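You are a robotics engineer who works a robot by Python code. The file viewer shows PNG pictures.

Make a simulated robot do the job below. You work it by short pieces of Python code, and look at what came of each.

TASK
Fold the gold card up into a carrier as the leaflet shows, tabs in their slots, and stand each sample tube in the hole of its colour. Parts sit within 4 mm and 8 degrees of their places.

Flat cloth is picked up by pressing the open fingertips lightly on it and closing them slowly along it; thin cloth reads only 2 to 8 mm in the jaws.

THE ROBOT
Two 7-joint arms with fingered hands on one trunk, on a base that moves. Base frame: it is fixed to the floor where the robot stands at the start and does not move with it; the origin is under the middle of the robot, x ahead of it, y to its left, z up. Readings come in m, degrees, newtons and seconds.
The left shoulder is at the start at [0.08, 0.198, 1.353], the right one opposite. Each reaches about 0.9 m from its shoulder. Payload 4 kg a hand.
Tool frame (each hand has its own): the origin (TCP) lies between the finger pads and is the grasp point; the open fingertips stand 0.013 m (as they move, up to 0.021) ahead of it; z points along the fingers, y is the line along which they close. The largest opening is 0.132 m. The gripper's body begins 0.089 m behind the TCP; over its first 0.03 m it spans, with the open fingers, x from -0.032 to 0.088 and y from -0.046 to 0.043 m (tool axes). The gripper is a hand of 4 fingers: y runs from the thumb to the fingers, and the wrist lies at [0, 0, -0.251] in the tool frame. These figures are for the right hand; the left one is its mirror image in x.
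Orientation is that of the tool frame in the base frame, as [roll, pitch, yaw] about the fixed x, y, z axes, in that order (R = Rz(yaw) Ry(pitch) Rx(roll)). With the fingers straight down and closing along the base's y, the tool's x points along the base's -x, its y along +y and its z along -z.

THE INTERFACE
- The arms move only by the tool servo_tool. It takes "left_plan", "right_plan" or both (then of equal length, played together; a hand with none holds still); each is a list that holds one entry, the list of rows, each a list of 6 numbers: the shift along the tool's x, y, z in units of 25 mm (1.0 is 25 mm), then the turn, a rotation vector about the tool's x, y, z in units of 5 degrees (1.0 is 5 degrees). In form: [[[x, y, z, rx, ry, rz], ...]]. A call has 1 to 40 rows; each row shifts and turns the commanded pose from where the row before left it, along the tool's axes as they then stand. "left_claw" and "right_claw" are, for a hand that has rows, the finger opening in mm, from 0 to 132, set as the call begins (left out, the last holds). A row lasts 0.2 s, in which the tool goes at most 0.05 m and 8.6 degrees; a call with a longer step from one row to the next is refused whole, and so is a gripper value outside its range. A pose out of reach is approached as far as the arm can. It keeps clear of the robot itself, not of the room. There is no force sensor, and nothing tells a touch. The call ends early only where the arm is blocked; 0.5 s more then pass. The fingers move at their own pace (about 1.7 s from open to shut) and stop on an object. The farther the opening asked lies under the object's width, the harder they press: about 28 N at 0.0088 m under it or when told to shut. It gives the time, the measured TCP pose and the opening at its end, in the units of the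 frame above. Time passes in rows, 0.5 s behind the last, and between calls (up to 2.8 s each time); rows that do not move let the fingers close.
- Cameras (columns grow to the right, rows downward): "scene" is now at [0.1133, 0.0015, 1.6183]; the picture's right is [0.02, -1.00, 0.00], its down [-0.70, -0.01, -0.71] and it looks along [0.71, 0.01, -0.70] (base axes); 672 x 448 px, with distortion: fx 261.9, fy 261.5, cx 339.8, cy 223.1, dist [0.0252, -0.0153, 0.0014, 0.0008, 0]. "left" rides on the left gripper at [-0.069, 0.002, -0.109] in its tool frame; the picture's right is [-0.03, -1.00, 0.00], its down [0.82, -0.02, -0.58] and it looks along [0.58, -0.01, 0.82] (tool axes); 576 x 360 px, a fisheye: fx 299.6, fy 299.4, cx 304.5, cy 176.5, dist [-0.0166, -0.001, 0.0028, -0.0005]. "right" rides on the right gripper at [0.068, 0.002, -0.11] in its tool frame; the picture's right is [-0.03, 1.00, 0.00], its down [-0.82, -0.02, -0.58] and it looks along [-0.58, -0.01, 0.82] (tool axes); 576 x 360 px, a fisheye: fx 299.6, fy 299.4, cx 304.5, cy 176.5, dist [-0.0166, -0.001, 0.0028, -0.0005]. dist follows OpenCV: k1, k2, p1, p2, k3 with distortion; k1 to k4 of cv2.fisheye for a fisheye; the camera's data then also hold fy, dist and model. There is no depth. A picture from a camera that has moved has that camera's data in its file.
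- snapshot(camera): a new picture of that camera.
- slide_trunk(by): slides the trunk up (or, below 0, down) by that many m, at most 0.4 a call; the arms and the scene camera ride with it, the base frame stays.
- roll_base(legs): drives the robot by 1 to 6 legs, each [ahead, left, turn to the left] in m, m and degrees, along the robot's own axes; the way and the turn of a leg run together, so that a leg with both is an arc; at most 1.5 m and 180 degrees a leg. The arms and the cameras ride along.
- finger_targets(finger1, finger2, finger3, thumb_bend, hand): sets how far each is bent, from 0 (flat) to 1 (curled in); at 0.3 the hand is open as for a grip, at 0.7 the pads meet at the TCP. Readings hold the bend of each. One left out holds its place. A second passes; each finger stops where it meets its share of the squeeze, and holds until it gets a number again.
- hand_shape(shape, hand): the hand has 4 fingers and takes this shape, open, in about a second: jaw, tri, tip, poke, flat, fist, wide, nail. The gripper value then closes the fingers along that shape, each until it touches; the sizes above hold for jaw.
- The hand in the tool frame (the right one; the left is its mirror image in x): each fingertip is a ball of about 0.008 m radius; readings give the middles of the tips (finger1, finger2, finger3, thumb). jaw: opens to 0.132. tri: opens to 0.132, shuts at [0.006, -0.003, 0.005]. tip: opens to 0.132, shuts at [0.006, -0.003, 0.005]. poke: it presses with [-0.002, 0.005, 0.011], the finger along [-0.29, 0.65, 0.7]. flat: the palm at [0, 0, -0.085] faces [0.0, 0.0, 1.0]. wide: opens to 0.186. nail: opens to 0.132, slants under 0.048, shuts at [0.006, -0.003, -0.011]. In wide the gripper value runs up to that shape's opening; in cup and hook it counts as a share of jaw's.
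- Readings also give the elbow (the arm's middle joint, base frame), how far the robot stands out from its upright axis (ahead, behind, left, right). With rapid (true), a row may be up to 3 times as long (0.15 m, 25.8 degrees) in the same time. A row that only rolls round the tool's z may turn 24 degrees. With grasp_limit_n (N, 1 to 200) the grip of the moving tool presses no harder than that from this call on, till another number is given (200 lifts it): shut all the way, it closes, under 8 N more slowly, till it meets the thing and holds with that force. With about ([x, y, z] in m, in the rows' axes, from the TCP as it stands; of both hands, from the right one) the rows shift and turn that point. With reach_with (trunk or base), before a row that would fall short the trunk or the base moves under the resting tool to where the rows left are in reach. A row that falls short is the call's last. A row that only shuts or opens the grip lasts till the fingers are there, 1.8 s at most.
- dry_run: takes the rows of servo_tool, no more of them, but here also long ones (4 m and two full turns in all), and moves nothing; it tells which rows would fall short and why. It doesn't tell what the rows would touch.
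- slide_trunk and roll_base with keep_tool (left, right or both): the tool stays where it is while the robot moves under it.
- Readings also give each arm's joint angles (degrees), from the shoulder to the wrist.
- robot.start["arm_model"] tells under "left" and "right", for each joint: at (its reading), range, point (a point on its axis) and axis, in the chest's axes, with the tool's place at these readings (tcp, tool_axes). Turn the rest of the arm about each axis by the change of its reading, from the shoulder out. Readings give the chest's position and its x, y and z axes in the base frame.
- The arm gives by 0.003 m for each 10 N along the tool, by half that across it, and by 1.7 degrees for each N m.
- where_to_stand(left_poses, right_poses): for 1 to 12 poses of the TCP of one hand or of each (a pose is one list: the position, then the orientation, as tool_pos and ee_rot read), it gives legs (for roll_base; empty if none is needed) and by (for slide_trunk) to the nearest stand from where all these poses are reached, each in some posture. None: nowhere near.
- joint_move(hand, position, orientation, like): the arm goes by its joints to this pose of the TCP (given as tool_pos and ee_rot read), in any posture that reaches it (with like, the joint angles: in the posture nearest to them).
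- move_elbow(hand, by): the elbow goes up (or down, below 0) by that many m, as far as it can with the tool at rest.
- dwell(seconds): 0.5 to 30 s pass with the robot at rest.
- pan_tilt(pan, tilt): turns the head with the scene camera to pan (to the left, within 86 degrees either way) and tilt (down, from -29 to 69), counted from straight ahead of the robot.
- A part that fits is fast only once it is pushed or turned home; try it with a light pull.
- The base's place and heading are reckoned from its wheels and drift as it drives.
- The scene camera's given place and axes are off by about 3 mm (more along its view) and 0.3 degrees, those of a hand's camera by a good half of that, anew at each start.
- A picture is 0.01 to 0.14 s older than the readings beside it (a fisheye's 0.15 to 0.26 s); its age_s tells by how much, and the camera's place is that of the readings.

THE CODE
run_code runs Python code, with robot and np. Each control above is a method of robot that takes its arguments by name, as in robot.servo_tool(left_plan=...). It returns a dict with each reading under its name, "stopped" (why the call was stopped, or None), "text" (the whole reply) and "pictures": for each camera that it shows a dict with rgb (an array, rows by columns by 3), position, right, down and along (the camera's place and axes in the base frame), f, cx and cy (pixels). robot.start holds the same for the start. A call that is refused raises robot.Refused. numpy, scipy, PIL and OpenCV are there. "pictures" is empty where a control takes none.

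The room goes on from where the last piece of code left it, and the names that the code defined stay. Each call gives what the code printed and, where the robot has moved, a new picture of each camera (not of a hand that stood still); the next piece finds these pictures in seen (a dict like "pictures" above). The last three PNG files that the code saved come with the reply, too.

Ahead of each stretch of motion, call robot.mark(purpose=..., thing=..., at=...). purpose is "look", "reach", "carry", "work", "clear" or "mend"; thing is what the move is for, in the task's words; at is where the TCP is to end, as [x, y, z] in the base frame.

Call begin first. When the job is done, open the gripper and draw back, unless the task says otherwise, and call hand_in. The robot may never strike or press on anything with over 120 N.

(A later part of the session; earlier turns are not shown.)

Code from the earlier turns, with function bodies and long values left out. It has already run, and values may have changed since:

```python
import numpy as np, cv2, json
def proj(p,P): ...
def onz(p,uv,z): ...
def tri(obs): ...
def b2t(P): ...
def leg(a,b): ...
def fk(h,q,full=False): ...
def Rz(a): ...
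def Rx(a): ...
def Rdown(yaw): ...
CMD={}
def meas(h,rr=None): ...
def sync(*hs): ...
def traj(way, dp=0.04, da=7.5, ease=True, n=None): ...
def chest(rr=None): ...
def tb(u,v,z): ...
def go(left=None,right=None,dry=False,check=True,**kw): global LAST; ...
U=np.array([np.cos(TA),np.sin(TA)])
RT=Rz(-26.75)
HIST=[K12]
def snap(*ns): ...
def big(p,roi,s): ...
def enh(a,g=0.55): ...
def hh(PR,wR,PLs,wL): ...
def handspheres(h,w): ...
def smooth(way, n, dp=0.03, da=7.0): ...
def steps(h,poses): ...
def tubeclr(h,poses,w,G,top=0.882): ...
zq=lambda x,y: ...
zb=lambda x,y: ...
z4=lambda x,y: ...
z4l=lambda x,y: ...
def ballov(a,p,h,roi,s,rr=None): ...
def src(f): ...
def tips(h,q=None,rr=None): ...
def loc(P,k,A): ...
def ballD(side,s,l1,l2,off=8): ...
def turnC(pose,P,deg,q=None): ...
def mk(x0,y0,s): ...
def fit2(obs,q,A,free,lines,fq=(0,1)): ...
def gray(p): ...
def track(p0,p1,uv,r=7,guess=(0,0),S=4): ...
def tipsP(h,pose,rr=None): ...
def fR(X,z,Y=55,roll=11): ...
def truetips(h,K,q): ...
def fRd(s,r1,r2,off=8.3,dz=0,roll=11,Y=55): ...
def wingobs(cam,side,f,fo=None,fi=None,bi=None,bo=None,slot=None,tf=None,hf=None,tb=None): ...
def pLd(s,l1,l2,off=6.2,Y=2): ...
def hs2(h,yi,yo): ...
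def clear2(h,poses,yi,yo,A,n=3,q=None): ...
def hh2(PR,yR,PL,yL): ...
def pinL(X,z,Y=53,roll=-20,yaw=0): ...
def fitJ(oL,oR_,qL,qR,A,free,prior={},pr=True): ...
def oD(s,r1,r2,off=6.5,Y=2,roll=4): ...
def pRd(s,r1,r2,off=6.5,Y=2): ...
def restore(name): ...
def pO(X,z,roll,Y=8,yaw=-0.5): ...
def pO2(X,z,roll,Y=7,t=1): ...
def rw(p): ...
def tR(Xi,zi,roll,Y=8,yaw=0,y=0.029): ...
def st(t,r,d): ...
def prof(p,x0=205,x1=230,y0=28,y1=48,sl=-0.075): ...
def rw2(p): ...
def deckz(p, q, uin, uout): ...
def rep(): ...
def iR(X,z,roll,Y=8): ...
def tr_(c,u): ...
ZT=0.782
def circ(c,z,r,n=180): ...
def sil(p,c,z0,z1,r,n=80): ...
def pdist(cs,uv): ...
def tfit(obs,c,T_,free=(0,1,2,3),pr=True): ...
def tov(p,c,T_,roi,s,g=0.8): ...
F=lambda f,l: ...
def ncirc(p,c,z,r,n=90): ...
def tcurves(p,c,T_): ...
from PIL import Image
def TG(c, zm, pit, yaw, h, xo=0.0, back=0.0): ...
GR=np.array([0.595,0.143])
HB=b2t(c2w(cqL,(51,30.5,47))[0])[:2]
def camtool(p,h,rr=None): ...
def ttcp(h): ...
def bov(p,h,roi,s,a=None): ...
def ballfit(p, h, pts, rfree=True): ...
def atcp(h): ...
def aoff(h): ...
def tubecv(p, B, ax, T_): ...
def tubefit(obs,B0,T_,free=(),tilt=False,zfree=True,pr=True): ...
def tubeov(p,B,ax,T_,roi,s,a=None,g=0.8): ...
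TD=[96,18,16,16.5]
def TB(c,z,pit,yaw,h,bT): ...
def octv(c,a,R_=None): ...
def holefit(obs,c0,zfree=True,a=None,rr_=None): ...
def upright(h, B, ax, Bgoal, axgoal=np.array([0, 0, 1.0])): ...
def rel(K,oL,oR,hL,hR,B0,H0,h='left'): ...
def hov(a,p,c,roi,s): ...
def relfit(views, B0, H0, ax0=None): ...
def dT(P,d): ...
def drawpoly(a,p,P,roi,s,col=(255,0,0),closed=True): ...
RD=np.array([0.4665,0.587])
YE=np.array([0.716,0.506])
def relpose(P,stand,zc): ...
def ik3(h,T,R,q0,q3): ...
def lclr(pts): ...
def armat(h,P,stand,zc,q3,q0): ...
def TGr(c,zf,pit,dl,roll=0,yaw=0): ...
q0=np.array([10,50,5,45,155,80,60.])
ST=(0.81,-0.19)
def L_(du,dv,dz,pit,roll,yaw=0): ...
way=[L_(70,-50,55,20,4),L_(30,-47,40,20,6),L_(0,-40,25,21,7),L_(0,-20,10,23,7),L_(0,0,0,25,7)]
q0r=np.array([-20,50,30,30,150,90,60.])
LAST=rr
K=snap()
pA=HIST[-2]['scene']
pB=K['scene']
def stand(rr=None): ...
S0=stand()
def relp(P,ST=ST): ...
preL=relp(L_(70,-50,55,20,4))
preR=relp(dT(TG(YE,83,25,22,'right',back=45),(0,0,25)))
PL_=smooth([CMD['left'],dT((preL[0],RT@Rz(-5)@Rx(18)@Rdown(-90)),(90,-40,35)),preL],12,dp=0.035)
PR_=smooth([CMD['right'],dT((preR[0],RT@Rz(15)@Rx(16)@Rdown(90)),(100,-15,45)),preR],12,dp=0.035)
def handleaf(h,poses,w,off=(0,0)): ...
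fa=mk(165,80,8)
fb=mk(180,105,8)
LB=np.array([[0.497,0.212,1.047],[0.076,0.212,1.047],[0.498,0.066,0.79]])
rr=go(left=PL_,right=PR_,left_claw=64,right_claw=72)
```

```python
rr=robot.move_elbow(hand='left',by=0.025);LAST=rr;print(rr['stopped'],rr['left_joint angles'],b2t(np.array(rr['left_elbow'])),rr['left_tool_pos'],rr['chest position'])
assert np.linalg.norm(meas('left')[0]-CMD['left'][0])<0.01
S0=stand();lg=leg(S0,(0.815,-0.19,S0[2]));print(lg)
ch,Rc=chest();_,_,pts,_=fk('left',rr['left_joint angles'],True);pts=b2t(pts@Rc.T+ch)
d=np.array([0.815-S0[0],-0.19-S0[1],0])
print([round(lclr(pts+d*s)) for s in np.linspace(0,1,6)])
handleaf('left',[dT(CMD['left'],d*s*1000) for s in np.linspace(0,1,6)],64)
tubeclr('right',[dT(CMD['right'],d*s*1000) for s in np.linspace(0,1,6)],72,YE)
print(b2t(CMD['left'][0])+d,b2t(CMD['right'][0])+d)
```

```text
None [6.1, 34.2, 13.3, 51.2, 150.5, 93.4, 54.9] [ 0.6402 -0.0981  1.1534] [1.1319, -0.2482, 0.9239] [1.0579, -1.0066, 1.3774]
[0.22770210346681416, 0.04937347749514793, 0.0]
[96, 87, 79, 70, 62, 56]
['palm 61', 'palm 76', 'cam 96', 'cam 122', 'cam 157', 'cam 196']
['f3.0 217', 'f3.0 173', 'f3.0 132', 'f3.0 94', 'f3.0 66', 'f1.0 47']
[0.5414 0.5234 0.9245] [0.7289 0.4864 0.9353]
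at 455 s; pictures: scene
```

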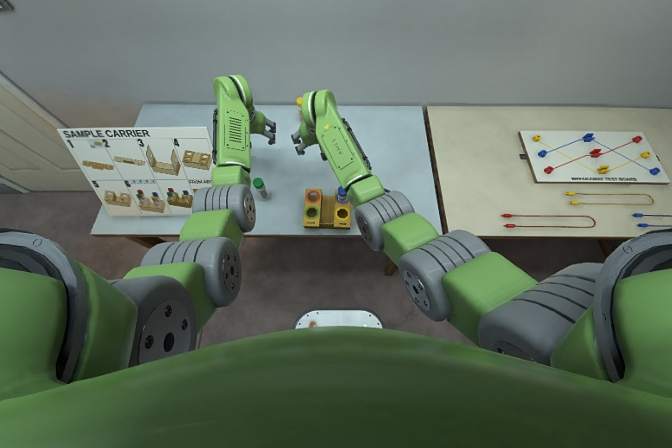

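```python
Kpre=snap()
rr=robot.roll_base(legs=[lg]);LAST=rr;sync();print(rr['stopped'],stand(),b2t(np.array(rr['left_elbow'])),b2t(CMD['left'][0]),b2t(CMD['right'][0]),rr['time_s'])
K=snap()
Image.fromarray(big(K['scene'],(0,0,672,448),2)).save('s.png')
Image.fromarray(big(K['left'],(0,0,576,360),2)).save('l.png')
Image.fromarray(big(K['right'],(0,0,576,360),2)).save('r.png')
```

```text
None [ 0.8162 -0.1921 90.15  ] [0.5888 0.1274 1.1496] [0.5384 0.5238 0.9221] [0.7257 0.4875 0.9344] 457.7
at 458 s; pictures: scene, right, left, s.png, l.png, r.png
```

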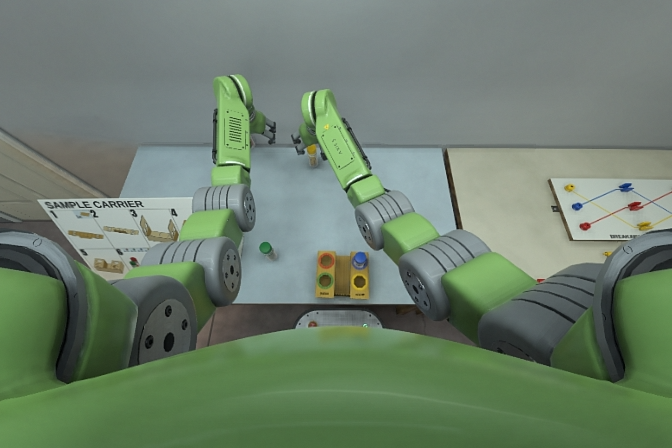

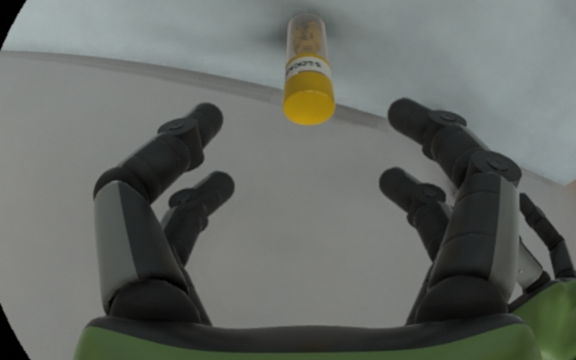

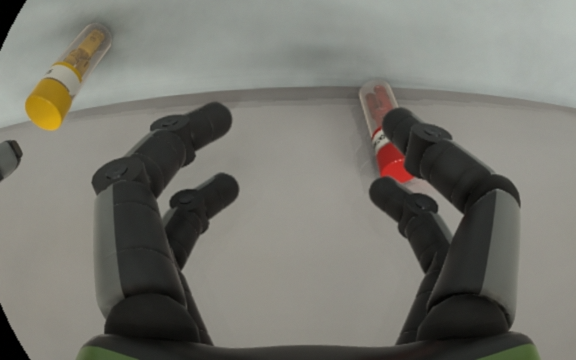

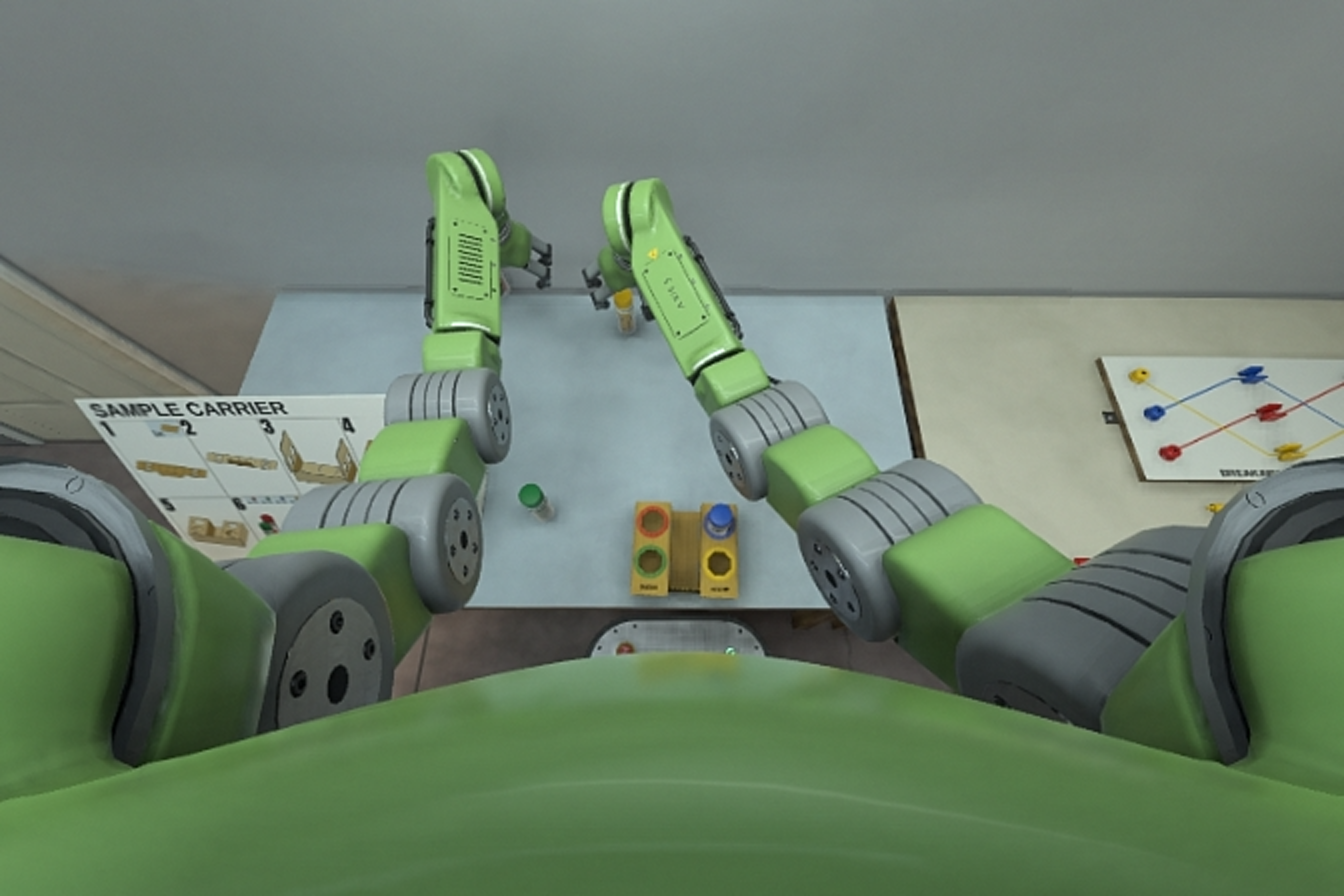

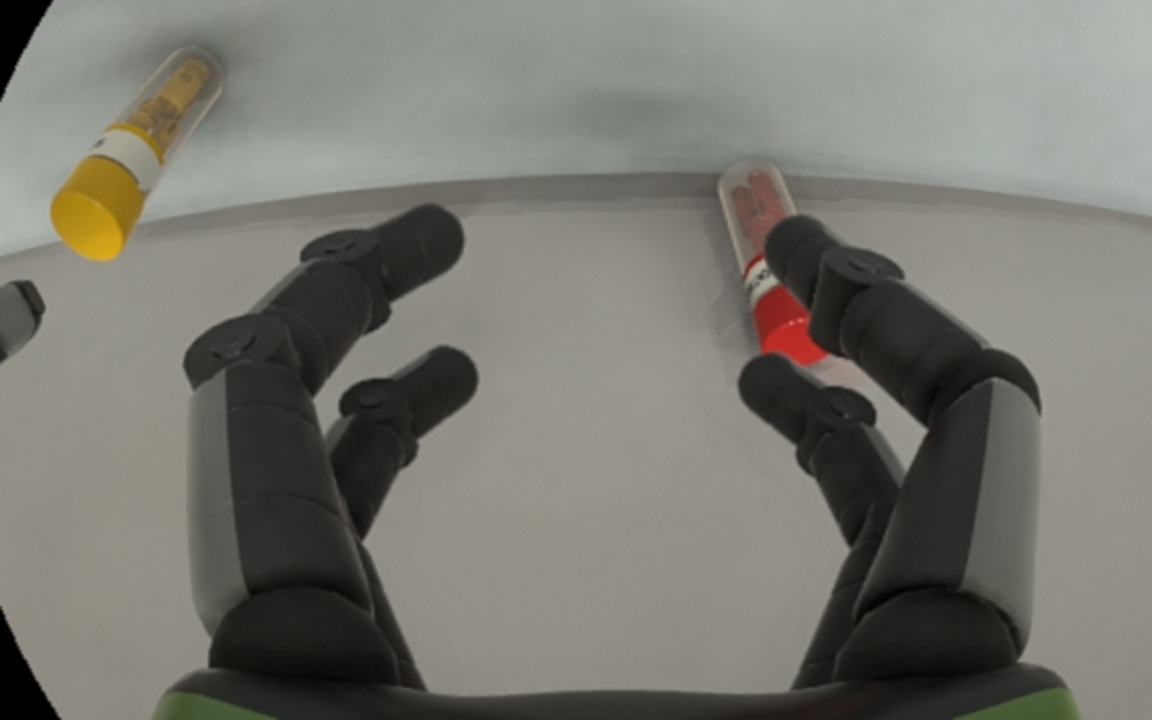

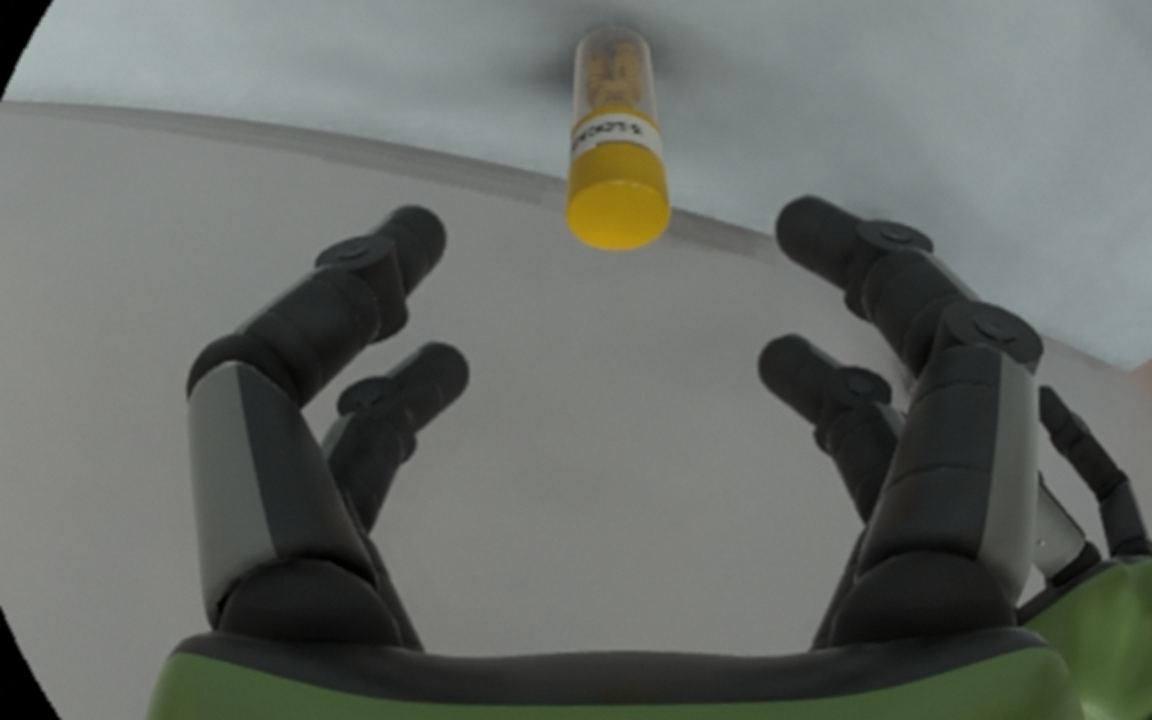

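```python
Image.fromarray(np.hstack([enh(big(K['right'],(265,5,355,135),8),0.7),enh(big(K['left'],(340,70,440,200),8),0.7)])).save('a.png')
Image.fromarray(enh(big(Kpre['left'],(345,190,425,280),10),0.7)).save('b.png')
```

```text
at 458 s; pictures: a.png, b.png
```

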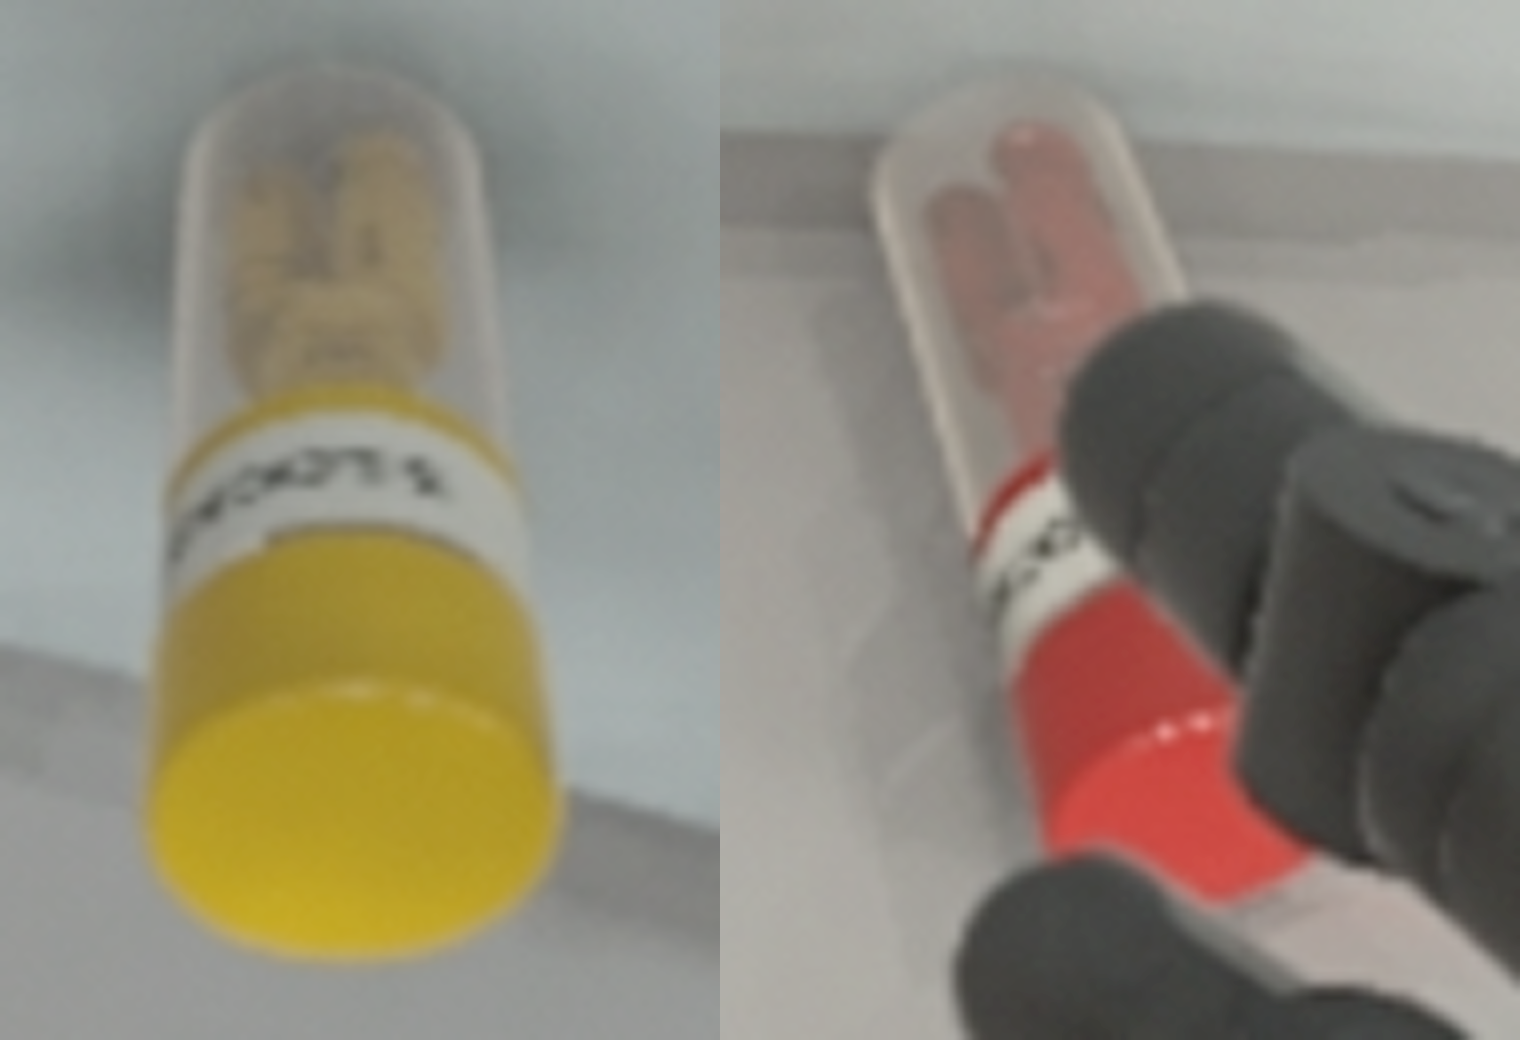

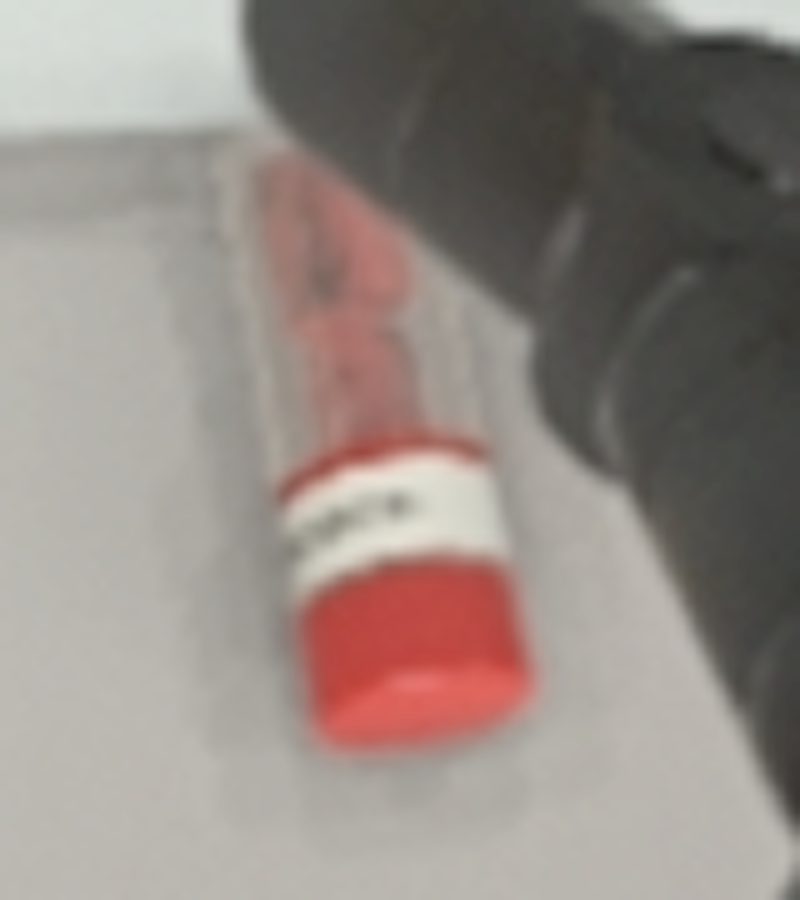

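```python
f=mk(265,5,8)
oY=dict(bot=F(f,[(215,115),(270,73),(335,60),(400,73),(455,110)]),body=F(f,[(178,200),(171,330),(165,470),(486,200),(503,340),(520,470)]),
 capb=F(f,[(200,580),(270,542),(345,530),(420,538),(490,572)]),cap=F(f,[(156,660),(146,770),(540,660),(558,770)]),
 top=F(f,[(143,825),(175,900),(255,950),(350,963),(450,947),(530,895),(565,815),(350,687),(260,700),(450,705)]))
BY,axY,_=tubefit([(K['right'],oY)],tb(*YE,ZT),TD,zfree=False);BY,axY,_=tubefit([(K['right'],oY)],tb(*YE,ZT),TD)
f=mk(340-90,70,8)
oD=dict(bot=F(f,[(885,145),(935,90),(1000,63),(1060,68),(1105,100)]),body=F(f,[(882,240),(925,390),(965,530),(1140,180),(1185,290)]),
 capb=F(f,[(1030,640),(1075,600),(1120,578)]),cap=F(f,[(1015,720),(1040,820)]),top=F(f,[(1090,775),(1165,733),(1225,715),(1220,906),(1270,888),(1310,860)]))
tubefit([(K['left'],oD)],tb(*RD,ZT),TD,zfree=False)
BD,axD,_=tubefit([(K['left'],oD)],tb(*RD,ZT),TD,zfree=False,tilt=True)
BD,axD,_=tubefit([(K['left'],oD)],tb(*RD,ZT),TD,zfree=True,tilt=True)
# table's back edge in the left picture
g=cv2.GaussianBlur(K['left']['rgb'].astype(float),(0,0),0.8).sum(2);E=[]
for x in list(range(90,350,15))+list(range(420,570,15)):
    y0=int(np.interp(x,[70,200,290,350,420,500,576],[110,92,87,86,89,96,107]));c=g[y0-6:y0+7,x];d=-np.diff(c);j=d.argmax()
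    if 0<j<len(d)-1: j=j+0.5*(d[j-1]-d[j+1])/(d[j-1]-2*d[j]+d[j+1])
    E.append((x,y0-6+j+0.5))
Ep=b2t(onz(K['left'],np.array(E),ZT));print(Ep[:,:2].round(4).tolist());pf=np.polyfit(Ep[:,0],Ep[:,1],1);print('edge slope deg',np.degrees(pf[0]),'v at red',np.polyval(pf,0.4665))
print((RT.T@aoff('left')*1000).round(1),(RT.T@aoff('right')*1000).round(1))
```

```text
bottom [0.712  0.5138 0.782 ] axis [0. 0. 1.] [96.  18.  16.  16.5] rms 0.43
bottom [0.7117 0.5144 0.7811] axis [0. 0. 1.] [96.  18.  16.  16.5] rms 0.39
bottom [0.4565 0.5991 0.782 ] axis [0. 0. 1.] [96.  18.  16.  16.5] rms 0.36
bottom [0.4568 0.5991 0.782 ] axis [-0.005 -0.001  1.   ] [96.  18.  16.  16.5] rms 0.34
bottom [0.4569 0.5988 0.7824] axis [-0.004 -0.004  1.   ] [96.  18.  16.  16.5] rms 0.34
[[0.7545, 0.5944], [0.733, 0.5944], [0.7127, 0.594], [0.6941, 0.5943], [0.6764, 0.5944], [0.6595, 0.594], [0.6435, 0.5943], [0.628, 0.5943], [0.613, 0.5939], [0.5984, 0.5939], [0.5842, 0.5941], [0.5701, 0.5939], [0.5562, 0.5937], [0.5424, 0.5939], [0.5286, 0.594], [0.5147, 0.5938], [0.5008, 0.5934], [0.4865, 0.5936], [0.409, 0.5935], [0.3915, 0.5933], [0.3729, 0.5933], [0.353, 0.5936], [0.3319, 0.5932], [0.3088, 0.5934], [0.2839, 0.5929], [0.256, 0.593], [0.2252, 0.5929], [0.1901, 0.5931]]
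edge slope deg 0.15269118120942163 v at red 0.5936283524621986
[-3.1 -1.   2.2] [-0.5 -0.6  0. ]
at 458 s; pictures: none, as the robot has not moved
```

```python
LB=LB+np.array([-0.006,0.009,0])
RD=b2t(BD)[:2];dL=aoff('left');dR=aoff('right')
def LL(du,dv,dz,pit,roll): P=L_(du,dv,dz,pit,roll);return (P[0]-dL,P[1])
PL_=smooth([CMD['left'],LL(25,-47,38,21,6),LL(2,-34,19,23,7),LL(0,-22,8,24,7)],8,dp=0.02)
gY=TG(b2t(BY)[:2],83,25,22,'right');gY=(gY[0]-dR,gY[1])
PR_=smooth([CMD['right'],(gY[0]-gY[1][:,2]*0.025+np.array([0,0,0.005]),gY[1]),gY],8,dp=0.02)
steps('left',PL_);steps('right',PR_);hh(PR_,60,PL_,60)
tubeclr('left',[(T+dL,R) for T,R in PL_],56,RD);tubeclr('right',PR_,52,b2t(BY)[:2])
fin=traj([PL_[-1],LL(0,0,0,26,7)],n=3)
go(left=PL_+fin,right=PR_,dry=True)
ch=b2t(chest()[0]);print(ch)
for zc in(1.37,1.34):
    for P in PL_[1::2]+[fin[-1]]:
        s=''
        for q3 in(0,13):
            q,e,pts=armat('left',P,ch[:2],zc,q3,q0)
            s+=' | q4 %3.0f q5 %3.0f clr %3.0f%s'%(q[3],q[4],lclr(pts),'' if e<1e-3 else ' X')
        print(zc,s)
```

```text
left mm [8, 16, 15, 15, 15, 16, 15, 8] deg [0.3, 0.6, 0.6, 0.6, 0.9, 1.0, 0.9, 0.5]
right mm [5, 10, 10, 10, 10, 10, 10, 5] deg [0.0, 0.0, 0.0, 0.0, 0.0, 0.0, 0.0, 0.0]
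0:f2.4/f1.8 80 | 1:f2.4/f1.8 93 | 2:f2.5/f1.8 104 | 3:f2.5/f1.8 115 | 4:f2.5/f1.8 126 | 5:f2.5/f1.8 135 | 6:f2.4/f1.8 139 | 7:f2.4/f1.8 139
['f3.0 59', 'f3.0 49', 'f3.0 41', 'f3.0 34', 'f3.0 29', 'f3.0 24', 'f2.0 18', 'f2.0 15']
['f1.0 42', 'f1.0 34', 'f1.0 26', 'f1.0 20', 'f2.0 14', 'f2.0 11', 'f2.0 12', 'f1.0 12']
left hand would fall short: row 9, 10, 11 (row 9: joint 5 at its end (1 is at the shoulder); short by 0.006 m and 0.0 degrees; the last pose is in reach with the trunk moved by -0.05 m; with reach_with the robot looks for a place from which the rows are in reach)
left fingertips at the last pose, as now bent (base frame): [[1.174, 0.039, 0.851], [1.19, 0.067, 0.867], [1.119, 0.102, 0.877], [1.103, 0.074, 0.861]]
right fingertips at the last pose, as now bent (base frame): [[1.294, -0.121, 0.858], [1.296, -0.089, 0.873], [1.384, -0.096, 0.873], [1.381, -0.129, 0.858]]
[ 0.8135 -0.1875  1.3775]
1.37  | q4  57 q5 151 clr  44 | q4  48 q5 152 clr  48
1.37  | q4  50 q5 153 clr  39 | q4  40 q5 154 clr  44
1.37  | q4  40 q5 157 clr  36 | q4  29 q5 158 clr  44
1.37  | q4  20 q5 163 clr  60 | q4   6 q5 164 clr  72 X
1.37  | q4  13 q5 166 clr  66 X | q4   6 q5 166 clr  65 X
1.34  | q4  62 q5 148 clr  32 | q4  53 q5 149 clr  35
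1.34  | q4  56 q5 150 clr  24 | q4  46 q5 151 clr  29
1.34  | q4  48 q5 154 clr  17 | q4  38 q5 155 clr  23
1.34  | q4  36 q5 158 clr  26 | q4  23 q5 160 clr  36
1.34  | q4  13 q5 165 clr  60 X | q4   6 q5 165 clr  58 X
at 458 s; pictures: scene
```

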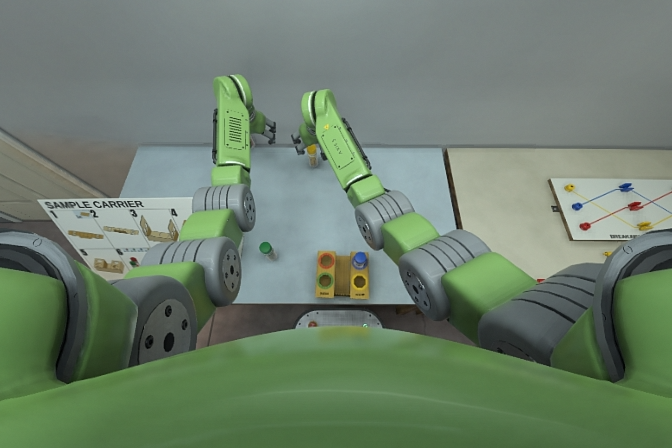

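```python
for zc in(1.377,1.355,1.335):
    for pit,roll in((26,7),(26,10),(29,8),(29,11),(32,10),(32,13),(35,13)):
        s=''
        for q3 in(0,10):
            q,e,pts=armat('left',LL(0,0,0,pit,roll),ch[:2],zc,q3,q0)
            s+=' | q4 %3.0f q5 %3.0f clr %3.0f%s'%(q[3],q[4],lclr(pts),'' if e<1e-3 else ' X')
        print(zc,pit,roll,s)
for pit,roll in((29,11),(32,13)):
    go(left=PL_+traj([PL_[-1],LL(0,0,0,pit,roll)],n=3),right=PR_,dry=True)
```

```text
1.377 26 7  | q4  13 q5 166 clr  68 X | q4   8 q5 166 clr  67 X
1.377 26 10  | q4  13 q5 162 clr  69 X | q4   8 q5 162 clr  69 X
1.377 29 8  | q4  13 q5 167 clr  62 X | q4   8 q5 167 clr  61 X
1.377 29 11  | q4  13 q5 162 clr  64 X | q4   8 q5 163 clr  63 X
1.377 32 10  | q4  13 q5 166 clr  56 X | q4   8 q5 166 clr  56 X
1.377 32 13  | q4  13 q5 161 clr  58 X | q4   8 q5 161 clr  57 X
1.377 35 13  | q4  17 q5 163 clr  44 | q4   8 q5 163 clr  50 X
1.355 26 7  | q4  13 q5 165 clr  63 X | q4   8 q5 165 clr  62 X
1.355 26 10  | q4  13 q5 161 clr  64 X | q4   8 q5 161 clr  64 X
1.355 29 8  | q4  13 q5 166 clr  57 X | q4   8 q5 166 clr  57 X
1.355 29 11  | q4  13 q5 162 clr  59 X | q4   8 q5 162 clr  58 X
1.355 32 10  | q4  26 q5 164 clr  29 | q4  10 q5 165 clr  47
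1.355 32 13  | q4  28 q5 159 clr  30 | q4  15 q5 160 clr  43
1.355 35 13  | q4  34 q5 161 clr  15 | q4  24 q5 162 clr  22
1.335 26 7  | q4  13 q5 164 clr  59 X | q4   8 q5 165 clr  58 X
1.335 26 10  | q4  13 q5 160 clr  61 | q4   8 q5 160 clr  60 X
1.335 29 8  | q4  28 q5 163 clr  28 | q4  15 q5 164 clr  41
1.335 29 11  | q4  30 q5 159 clr  29 | q4  18 q5 160 clr  38
1.335 32 10  | q4  36 q5 161 clr  12 | q4  27 q5 162 clr  17
1.335 32 13  | q4  37 q5 158 clr  14 | q4  28 q5 158 clr  19
1.335 35 13  | q4  41 q5 160 clr   4 | q4  33 q5 160 clr   7
left hand would fall short: row 10 (row 10: joint 5 at its end (1 is at the shoulder); short by 0.015 m and 3.0 degrees; the last pose is in reach with the trunk moved by -0.05 m; with reach_with the robot looks for a place from which the rows are in reach)
left fingertips at the last pose, as now bent (base frame): [[1.173, 0.04, 0.847], [1.19, 0.067, 0.864], [1.12, 0.102, 0.879], [1.102, 0.075, 0.862]]
right fingertips at the last pose, as now bent (base frame): [[1.294, -0.121, 0.858], [1.296, -0.089, 0.873], [1.384, -0.096, 0.873], [1.381, -0.129, 0.858]]
left hand would fall short: row 11 (row 11: joint 5 at its end (1 is at the shoulder); short by 0.008 m and 2.0 degrees; the last pose is in reach with the trunk moved by -0.15 m; with reach_with the robot looks for a place from which the rows are in reach)
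left fingertips at the last pose, as now bent (base frame): [[1.172, 0.042, 0.844], [1.189, 0.067, 0.863], [1.12, 0.102, 0.881], [1.102, 0.077, 0.862]]
right fingertips at the last pose, as now bent (base frame): [[1.294, -0.121, 0.858], [1.296, -0.089, 0.873], [1.384, -0.096, 0.873], [1.381, -0.129, 0.858]]
at 458 s; pictures: scene
```

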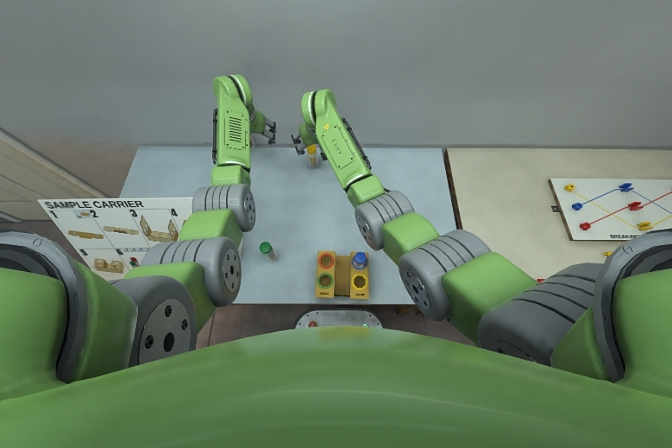

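```python
p=K['scene'];im=p['rgb'].astype(float)
def edge(x,y0,y1,fn):
    c=fn(im[y0:y1,x-1:x+2].mean(1));d=np.abs(np.diff(c));return y0+d.argmax()+0.5
for x in(250,290,390):
    y=edge(x,295,312,lambda a:a.sum(1));print('table edge',x,y,b2t(onz(p,np.array([x,y]),ZT)).round(3))
for x in(200,260,300,340,380,420,480):
    y=edge(x,318,360,lambda a:a[:,1]-a[:,2]);print('trunk limb',x,y,b2t(onz(p,np.array([x,y]),ZT)).round(3))
print(b2t(p['position']))
print('green',b2t(onz(p,np.array([265.3,247.]),ZT+0.096)),'blue',b2t(onz(p,np.array([361,257.]),ZT+0.096)))
for dst in((0,0),(-0.015,0.015),(-0.03,0.015),(-0.02,0.02)):
  for zc in(1.36,1.34,1.32):
    s=''
    for P in(LL(0,0,0,26,8),LL(0,-22,4,21,8),LL(20,-45,15,17,8)):
        q,e,pts=armat('left',P,ch[:2]+dst,zc,5,q0)
        s+=' | q4 %3.0f q5 %3.0f clr %3.0f%s'%(q[3],q[4],lclr(pts),'' if e<1e-3 else ' X')
    print(dst,zc,s)
```

```text
table edge 250 303.5 [[ 0.546 -0.004  0.782]]
table edge 290 303.5 [[ 0.667 -0.004  0.782]]
table edge 390 303.5 [[ 0.971 -0.002  0.782]]
trunk limb 200 348.5 [[ 0.424 -0.127  0.782]]
trunk limb 260 334.5 [[ 0.588 -0.09   0.782]]
trunk limb 300 327.5 [[ 0.702 -0.071  0.782]]
trunk limb 340 325.5 [[ 0.819 -0.065  0.782]]
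trunk limb 380 327.5 [[ 0.936 -0.07   0.782]]
trunk limb 420 333.5 [[ 1.052 -0.085  0.782]]
trunk limb 480 347.5 [[ 1.218 -0.119  0.782]]
[ 0.8125 -0.0961  1.6116]
green [[0.5988 0.1435 0.878 ]] blue [[0.8781 0.1154 0.878 ]]
(0, 0) 1.36  | q4  10 q5 164 clr  64 X | q4  10 q5 160 clr  73 X | q4  31 q5 152 clr  54
(0, 0) 1.34  | q4  10 q5 163 clr  60 X | q4  19 q5 158 clr  54 | q4  38 q5 150 clr  40
(0, 0) 1.32  | q4  19 q5 161 clr  43 | q4  30 q5 155 clr  33 | q4  42 q5 148 clr  29
(-0.015, 0.015) 1.36  | q4  20 q5 161 clr  51 | q4  31 q5 156 clr  40 | q4  44 q5 149 clr  35
(-0.015, 0.015) 1.34  | q4  31 q5 159 clr  28 | q4  38 q5 154 clr  25 | q4  48 q5 147 clr  24
(-0.015, 0.015) 1.32  | q4  38 q5 157 clr  13 | q4  43 q5 152 clr  12 | q4  52 q5 145 clr  15
(-0.03, 0.015) 1.36  | q4  24 q5 160 clr  42 | q4  33 q5 155 clr  35 | q4  45 q5 149 clr  30
(-0.03, 0.015) 1.34  | q4  33 q5 158 clr  22 | q4  40 q5 153 clr  19 | q4  49 q5 147 clr  19
(-0.03, 0.015) 1.32  | q4  40 q5 156 clr   6 | q4  44 q5 151 clr   6 | q4  53 q5 145 clr   9
(-0.02, 0.02) 1.36  | q4  28 q5 160 clr  38 | q4  36 q5 155 clr  33 | q4  47 q5 149 clr  30
(-0.02, 0.02) 1.34  | q4  36 q5 158 clr  20 | q4  42 q5 153 clr  18 | q4  51 q5 147 clr  20
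(-0.02, 0.02) 1.32  | q4  42 q5 156 clr   6 | q4  46 q5 151 clr   6 | q4  54 q5 145 clr  11
at 458 s; pictures: none, as the robot has not moved
```

```python
for dst in((0,0.03),(0,0.04),(-0.01,0.035)):
  for zc in(1.377,1.36):
    for pit,roll in((26,8),(23,7),(20,6)):
        s=''
        for P in(LL(0,0,0,pit,roll),LL(0,-22,6,pit-3,roll),LL(25,-42,25,pit-5,roll)):
            q,e,pts=armat('left',P,ch[:2]+dst,zc,8,q0)
            s+=' | q4 %3.0f q5 %3.0f clr %3.0f%s'%(q[3],q[4],lclr(pts),'' if e<1e-3 else ' X')
        print(dst,zc,pit,roll,s)
for pit in(25,20,16):
    q,e,pts=armat('right',TG(b2t(BY)[:2],83,pit,22,'right'),ch[:2]+(0,0.035),1.365,10,q0r);print(pit,q.round(0),e)
```

```text
(0, 0.03) 1.377 26 8  | q4  22 q5 163 clr  54 | q4  37 q5 158 clr  35 | q4  51 q5 151 clr  33
(0, 0.03) 1.377 23 7  | q4   9 q5 164 clr  82 X | q4  29 q5 158 clr  53 | q4  47 q5 151 clr  43
(0, 0.03) 1.377 20 6  | q4   9 q5 163 clr  87 X | q4  14 q5 160 clr  85 | q4  41 q5 151 clr  56
(0, 0.03) 1.36 26 8  | q4  31 q5 161 clr  37 | q4  42 q5 156 clr  24 | q4  55 q5 150 clr  25
(0, 0.03) 1.36 23 7  | q4  20 q5 161 clr  59 | q4  35 q5 156 clr  39 | q4  50 q5 149 clr  34
(0, 0.03) 1.36 20 6  | q4   9 q5 162 clr  84 X | q4  26 q5 156 clr  59 | q4  45 q5 149 clr  45
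(0, 0.04) 1.377 26 8  | q4  32 q5 161 clr  40 | q4  42 q5 157 clr  28 | q4  56 q5 151 clr  29
(0, 0.04) 1.377 23 7  | q4  23 q5 161 clr  61 | q4  37 q5 156 clr  42 | q4  51 q5 150 clr  38
(0, 0.04) 1.377 20 6  | q4   9 q5 163 clr  91 X | q4  29 q5 157 clr  62 | q4  46 q5 150 clr  49
(0, 0.04) 1.36 26 8  | q4  38 q5 159 clr  27 | q4  47 q5 155 clr  18 | q4  59 q5 149 clr  22
(0, 0.04) 1.36 23 7  | q4  31 q5 159 clr  44 | q4  42 q5 155 clr  30 | q4  55 q5 148 clr  30
(0, 0.04) 1.36 20 6  | q4  20 q5 160 clr  68 | q4  35 q5 155 clr  47 | q4  50 q5 148 clr  39
(-0.01, 0.035) 1.377 26 8  | q4  29 q5 161 clr  42 | q4  41 q5 156 clr  27 | q4  54 q5 150 clr  27
(-0.01, 0.035) 1.377 23 7  | q4  19 q5 162 clr  66 | q4  35 q5 156 clr  43 | q4  50 q5 150 clr  37
(-0.01, 0.035) 1.377 20 6  | q4   9 q5 162 clr  88 X | q4  26 q5 157 clr  64 | q4  45 q5 150 clr  48
(-0.01, 0.035) 1.36 26 8  | q4  36 q5 159 clr  27 | q4  45 q5 155 clr  17 | q4  57 q5 149 clr  20
(-0.01, 0.035) 1.36 23 7  | q4  29 q5 159 clr  45 | q4  40 q5 155 clr  30 | q4  53 q5 148 clr  28
(-0.01, 0.035) 1.36 20 6  | q4  14 q5 161 clr  77 | q4  33 q5 155 clr  48 | q4  48 q5 148 clr  38
25 [-28.  37.  10.  41. 156.  75.  76.] 1.225872200664803e-07
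20 [-28.  44.  10.  30. 157.  75.  75.] 2.3205969468182843e-08
16 [-28.  55.  10.   8. 160.  67.  78.] 0.0010748412684135882
at 458 s; pictures: none, as the robot has not moved
```

```python
robot.mark(purpose='reach',thing='red sample tube',at=[float(x) for x in LL(0,0,0,24,7)[0]])
rr=robot.roll_base(legs=[[0.04,0,0]],keep_tool='right');LAST=rr;sync();print(rr['stopped'],stand(),b2t(np.array(rr['left_elbow'])),b2t(CMD['left'][0]),b2t(CMD['right'][0]),rr['time_s'],rr['chest position'])
K=snap()
Image.fromarray(np.hstack([tubeov(K['right'],BY,axY,TD,(265,5,355,135),8,g=0.7),tubeov(K['left'],BD,axD,TD,(340,20,450,150),8,g=0.7)])).save('a.png')
```

```text
None [ 0.8133 -0.1528 90.15  ] [0.5907 0.1641 1.152 ] [0.5381 0.5604 0.925 ] [0.7271 0.4851 0.9357] 459.4 [1.1302, -0.7468, 1.3778]
at 459 s; pictures: scene, left, a.png
```

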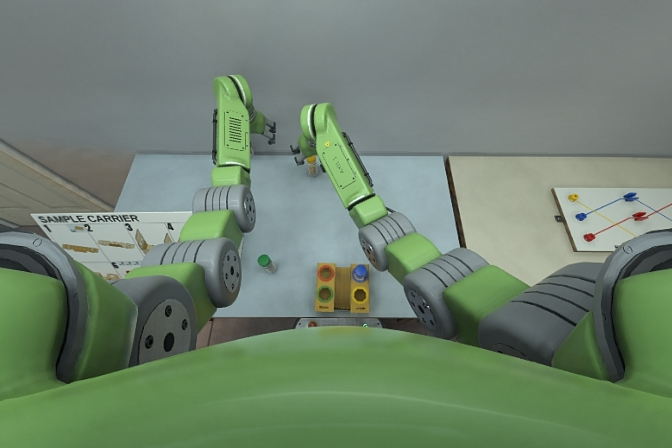

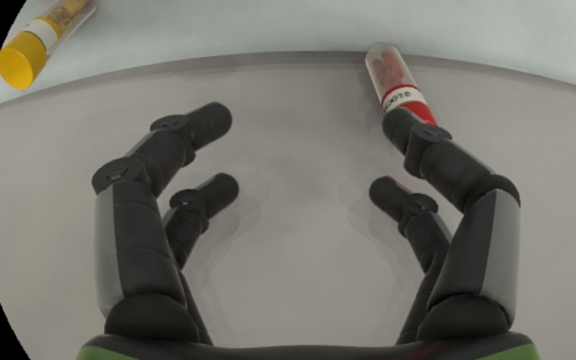

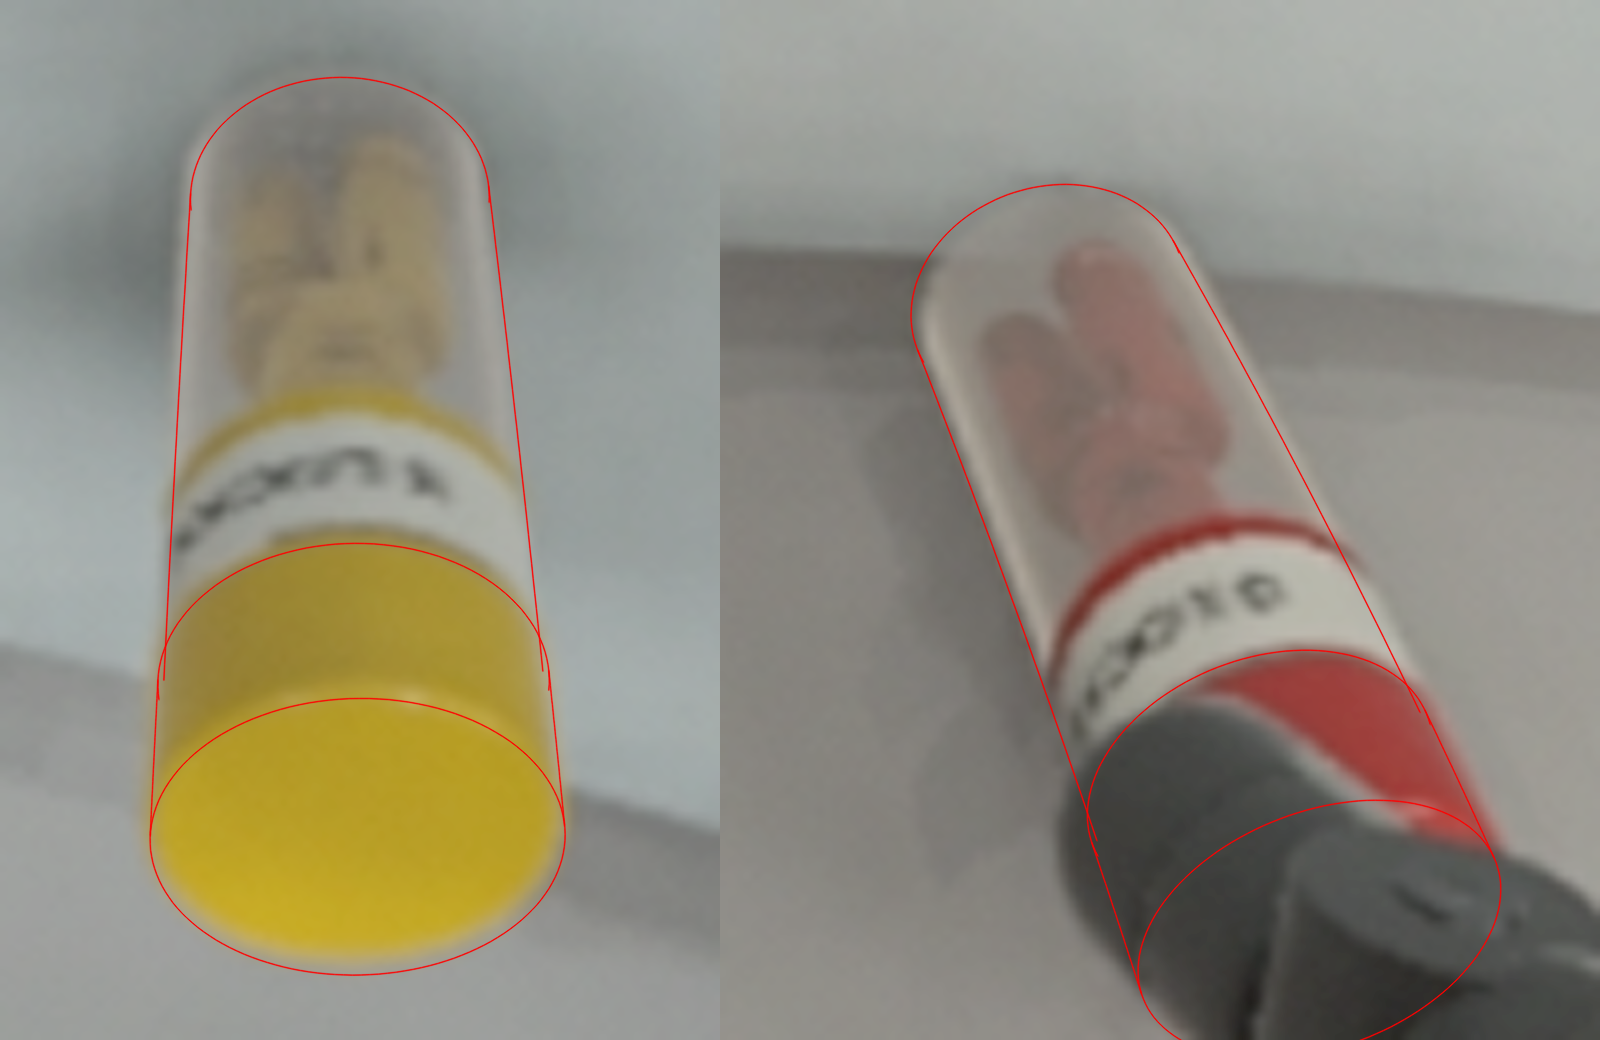

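```python
dL=aoff('left');dR=aoff('right');print((RT.T@dL*1000).round(1),(RT.T@dR*1000).round(1))
RD=b2t(BD)[:2]+(-0.0007,0.0003);YE=b2t(BY)[:2]+(0.0008,-0.0015)
PL_=smooth([CMD['left'],LL(30,-22,52,19,6),LL(4,-20,36,19,7),LL(0,-16,4,21,7)],9,dp=0.02)
gY=TG(YE,83,21,22,'right');gY=(gY[0]-dR,gY[1])
PR_=smooth([CMD['right'],(gY[0]-gY[1][:,2]*0.025+np.array([0,0,0.005]),gY[1]),gY],9,dp=0.02)
steps('left',PL_);steps('right',PR_);hh(PR_,60,PL_,60)
tubeclr('left',[(T+dL,R) for T,R in PL_],56,RD,top=0.879);tubeclr('right',[(T+dR,R) for T,R in PR_],52,YE,top=0.879)
def wallclr(h,poses,w,vw):
    S_,nm=handspheres(h,w);out=[]
    for T,R in poses:
        d=(vw-b2t(T+S_[:,:3]/1000@R.T)[:,1])*1000-S_[:,3];out.append('%s %.0f'%(nm[d.argmin()],d.min()))
    print(out)
fin=traj([PL_[-1],LL(0,0,0,24.5,7)],n=3)
wallclr('left',[(T+dL,R) for T,R in PL_+fin],56,RD[1]+0.0165)
go(left=PL_+fin,right=PR_,dry=True)
ch=b2t(chest()[0])
for zc in(1.377,1.36):
    print(zc,[(round(q[3]),round(q[4]),round(lclr(pts)),e<1e-3) for q,e,pts in [armat('left',P,ch[:2],zc,8,q0) for P in PL_[1::2]+fin]])
```

```text
[-3.1 -0.6  1.9] [-0.7 -0.4 -0.4]
left mm [8, 15, 14, 13, 16, 14, 12, 15, 8] deg [0.3, 0.6, 0.6, 0.6, 0.5, 0.5, 0.7, 0.9, 0.4]
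right mm [5, 9, 9, 9, 9, 9, 9, 9, 5] deg [0.5, 0.9, 0.9, 0.9, 0.9, 0.2, 0.0, 0.0, 0.0]
0:f2.4/f1.8 92 | 1:f2.4/f1.8 101 | 2:f2.4/f1.8 111 | 3:f2.5/f1.8 121 | 4:f2.6/f1.8 132 | 5:f2.6/f1.8 140 | 6:f2.5/f1.8 142 | 7:f2.5/f1.8 142 | 8:f2.4/f1.8 141
['f3.0 49', 'f3.0 44', 'f3.0 42', 'f3.0 40', 'f3.0 36', 'f2.0 28', 'f2.0 19', 'f2.0 13', 'f2.0 12']
['f1.0 46', 'f1.0 39', 'f1.0 32', 'f1.0 25', 'f1.0 20', 'f3.0 15', 'f3.0 12', 'f3.0 12', 'th.0 13']
['f2.0 29', 'f2.0 28', 'f2.0 26', 'f2.0 25', 'f2.0 25', 'f2.0 24', 'f2.0 22', 'f2.0 20', 'f2.0 19', 'f2.0 15', 'f2.0 7', 'f2.0 3']
every row is in reach
left fingertips at the last pose, as now bent (base frame): [[1.174, 0.041, 0.849], [1.191, 0.069, 0.864], [1.12, 0.105, 0.874], [1.103, 0.076, 0.859]]
right fingertips at the last pose, as now bent (base frame): [[1.293, -0.122, 0.859], [1.296, -0.088, 0.872], [1.384, -0.096, 0.871], [1.381, -0.129, 0.858]]
1.377 [(52, 150, 60, np.True_), (48, 151, 58, np.True_), (42, 153, 54, np.True_), (35, 157, 49, np.True_), (31, 159, 48, np.True_), (27, 161, 51, np.True_), (25, 162, 53, np.True_)]
1.36 [(55, 149, 50, np.True_), (51, 149, 48, np.True_), (46, 151, 43, np.True_), (40, 155, 36, np.True_), (37, 157, 35, np.True_), (34, 159, 36, np.True_), (33, 160, 37, np.True_)]
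at 459 s; pictures: scene
```

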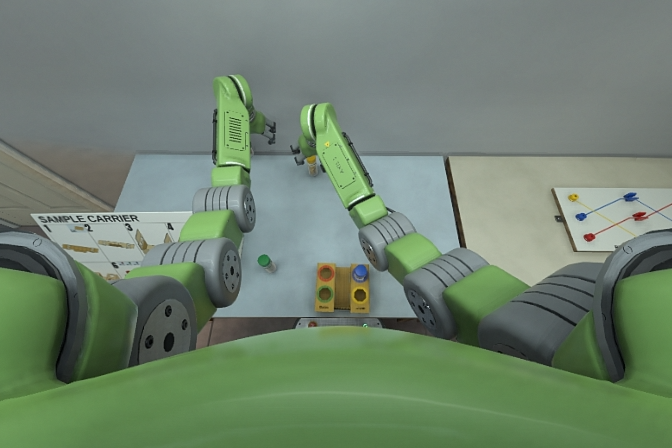

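```python
rr=go(left=PL_,right=PR_,left_claw=56,right_claw=52)
def armclr(rr):
    ch,Rc=chest(rr);_,_,pts,_=fk('left',rr['left_joint angles'],True);return lclr(b2t(pts@Rc.T+ch))
print('leaflet room',armclr(rr),rr['chest position'])
K=snap()
Image.fromarray(np.hstack([enh(big(K['left'],(230,10,390,230),5),0.7),enh(big(K['right'],(230,10,390,230),5),0.7)])).save('a.png')
```

```text
t 462.3 stopped None
  left pos [1.1405 0.0545 0.8716] err mm [ 2.4 -1.   0.2] deg [-0.   0.  -0.1] w 0.0558 q [12.5, 43.5, 3.1, 40.3, 156.5, 76.4, 54.9]
  right pos [ 1.3373 -0.1095  0.8703] err mm [-1.9  1.8  0.2] deg [0.  0.2 0.1] w 0.0521 q [-27.6, 44.3, -0.7, 44.3, 155.6, 78.8, 74.0]
NOTE ["left joints allow a turn about the tool's z of: [230.0, -110.0]", "right joints allow a turn about the tool's z of: [90.0, -250.0]"]
leaflet room 37.601843956954816 [1.1304, -0.7449, 1.371]
at 462 s; pictures: scene, right, left, a.png
```

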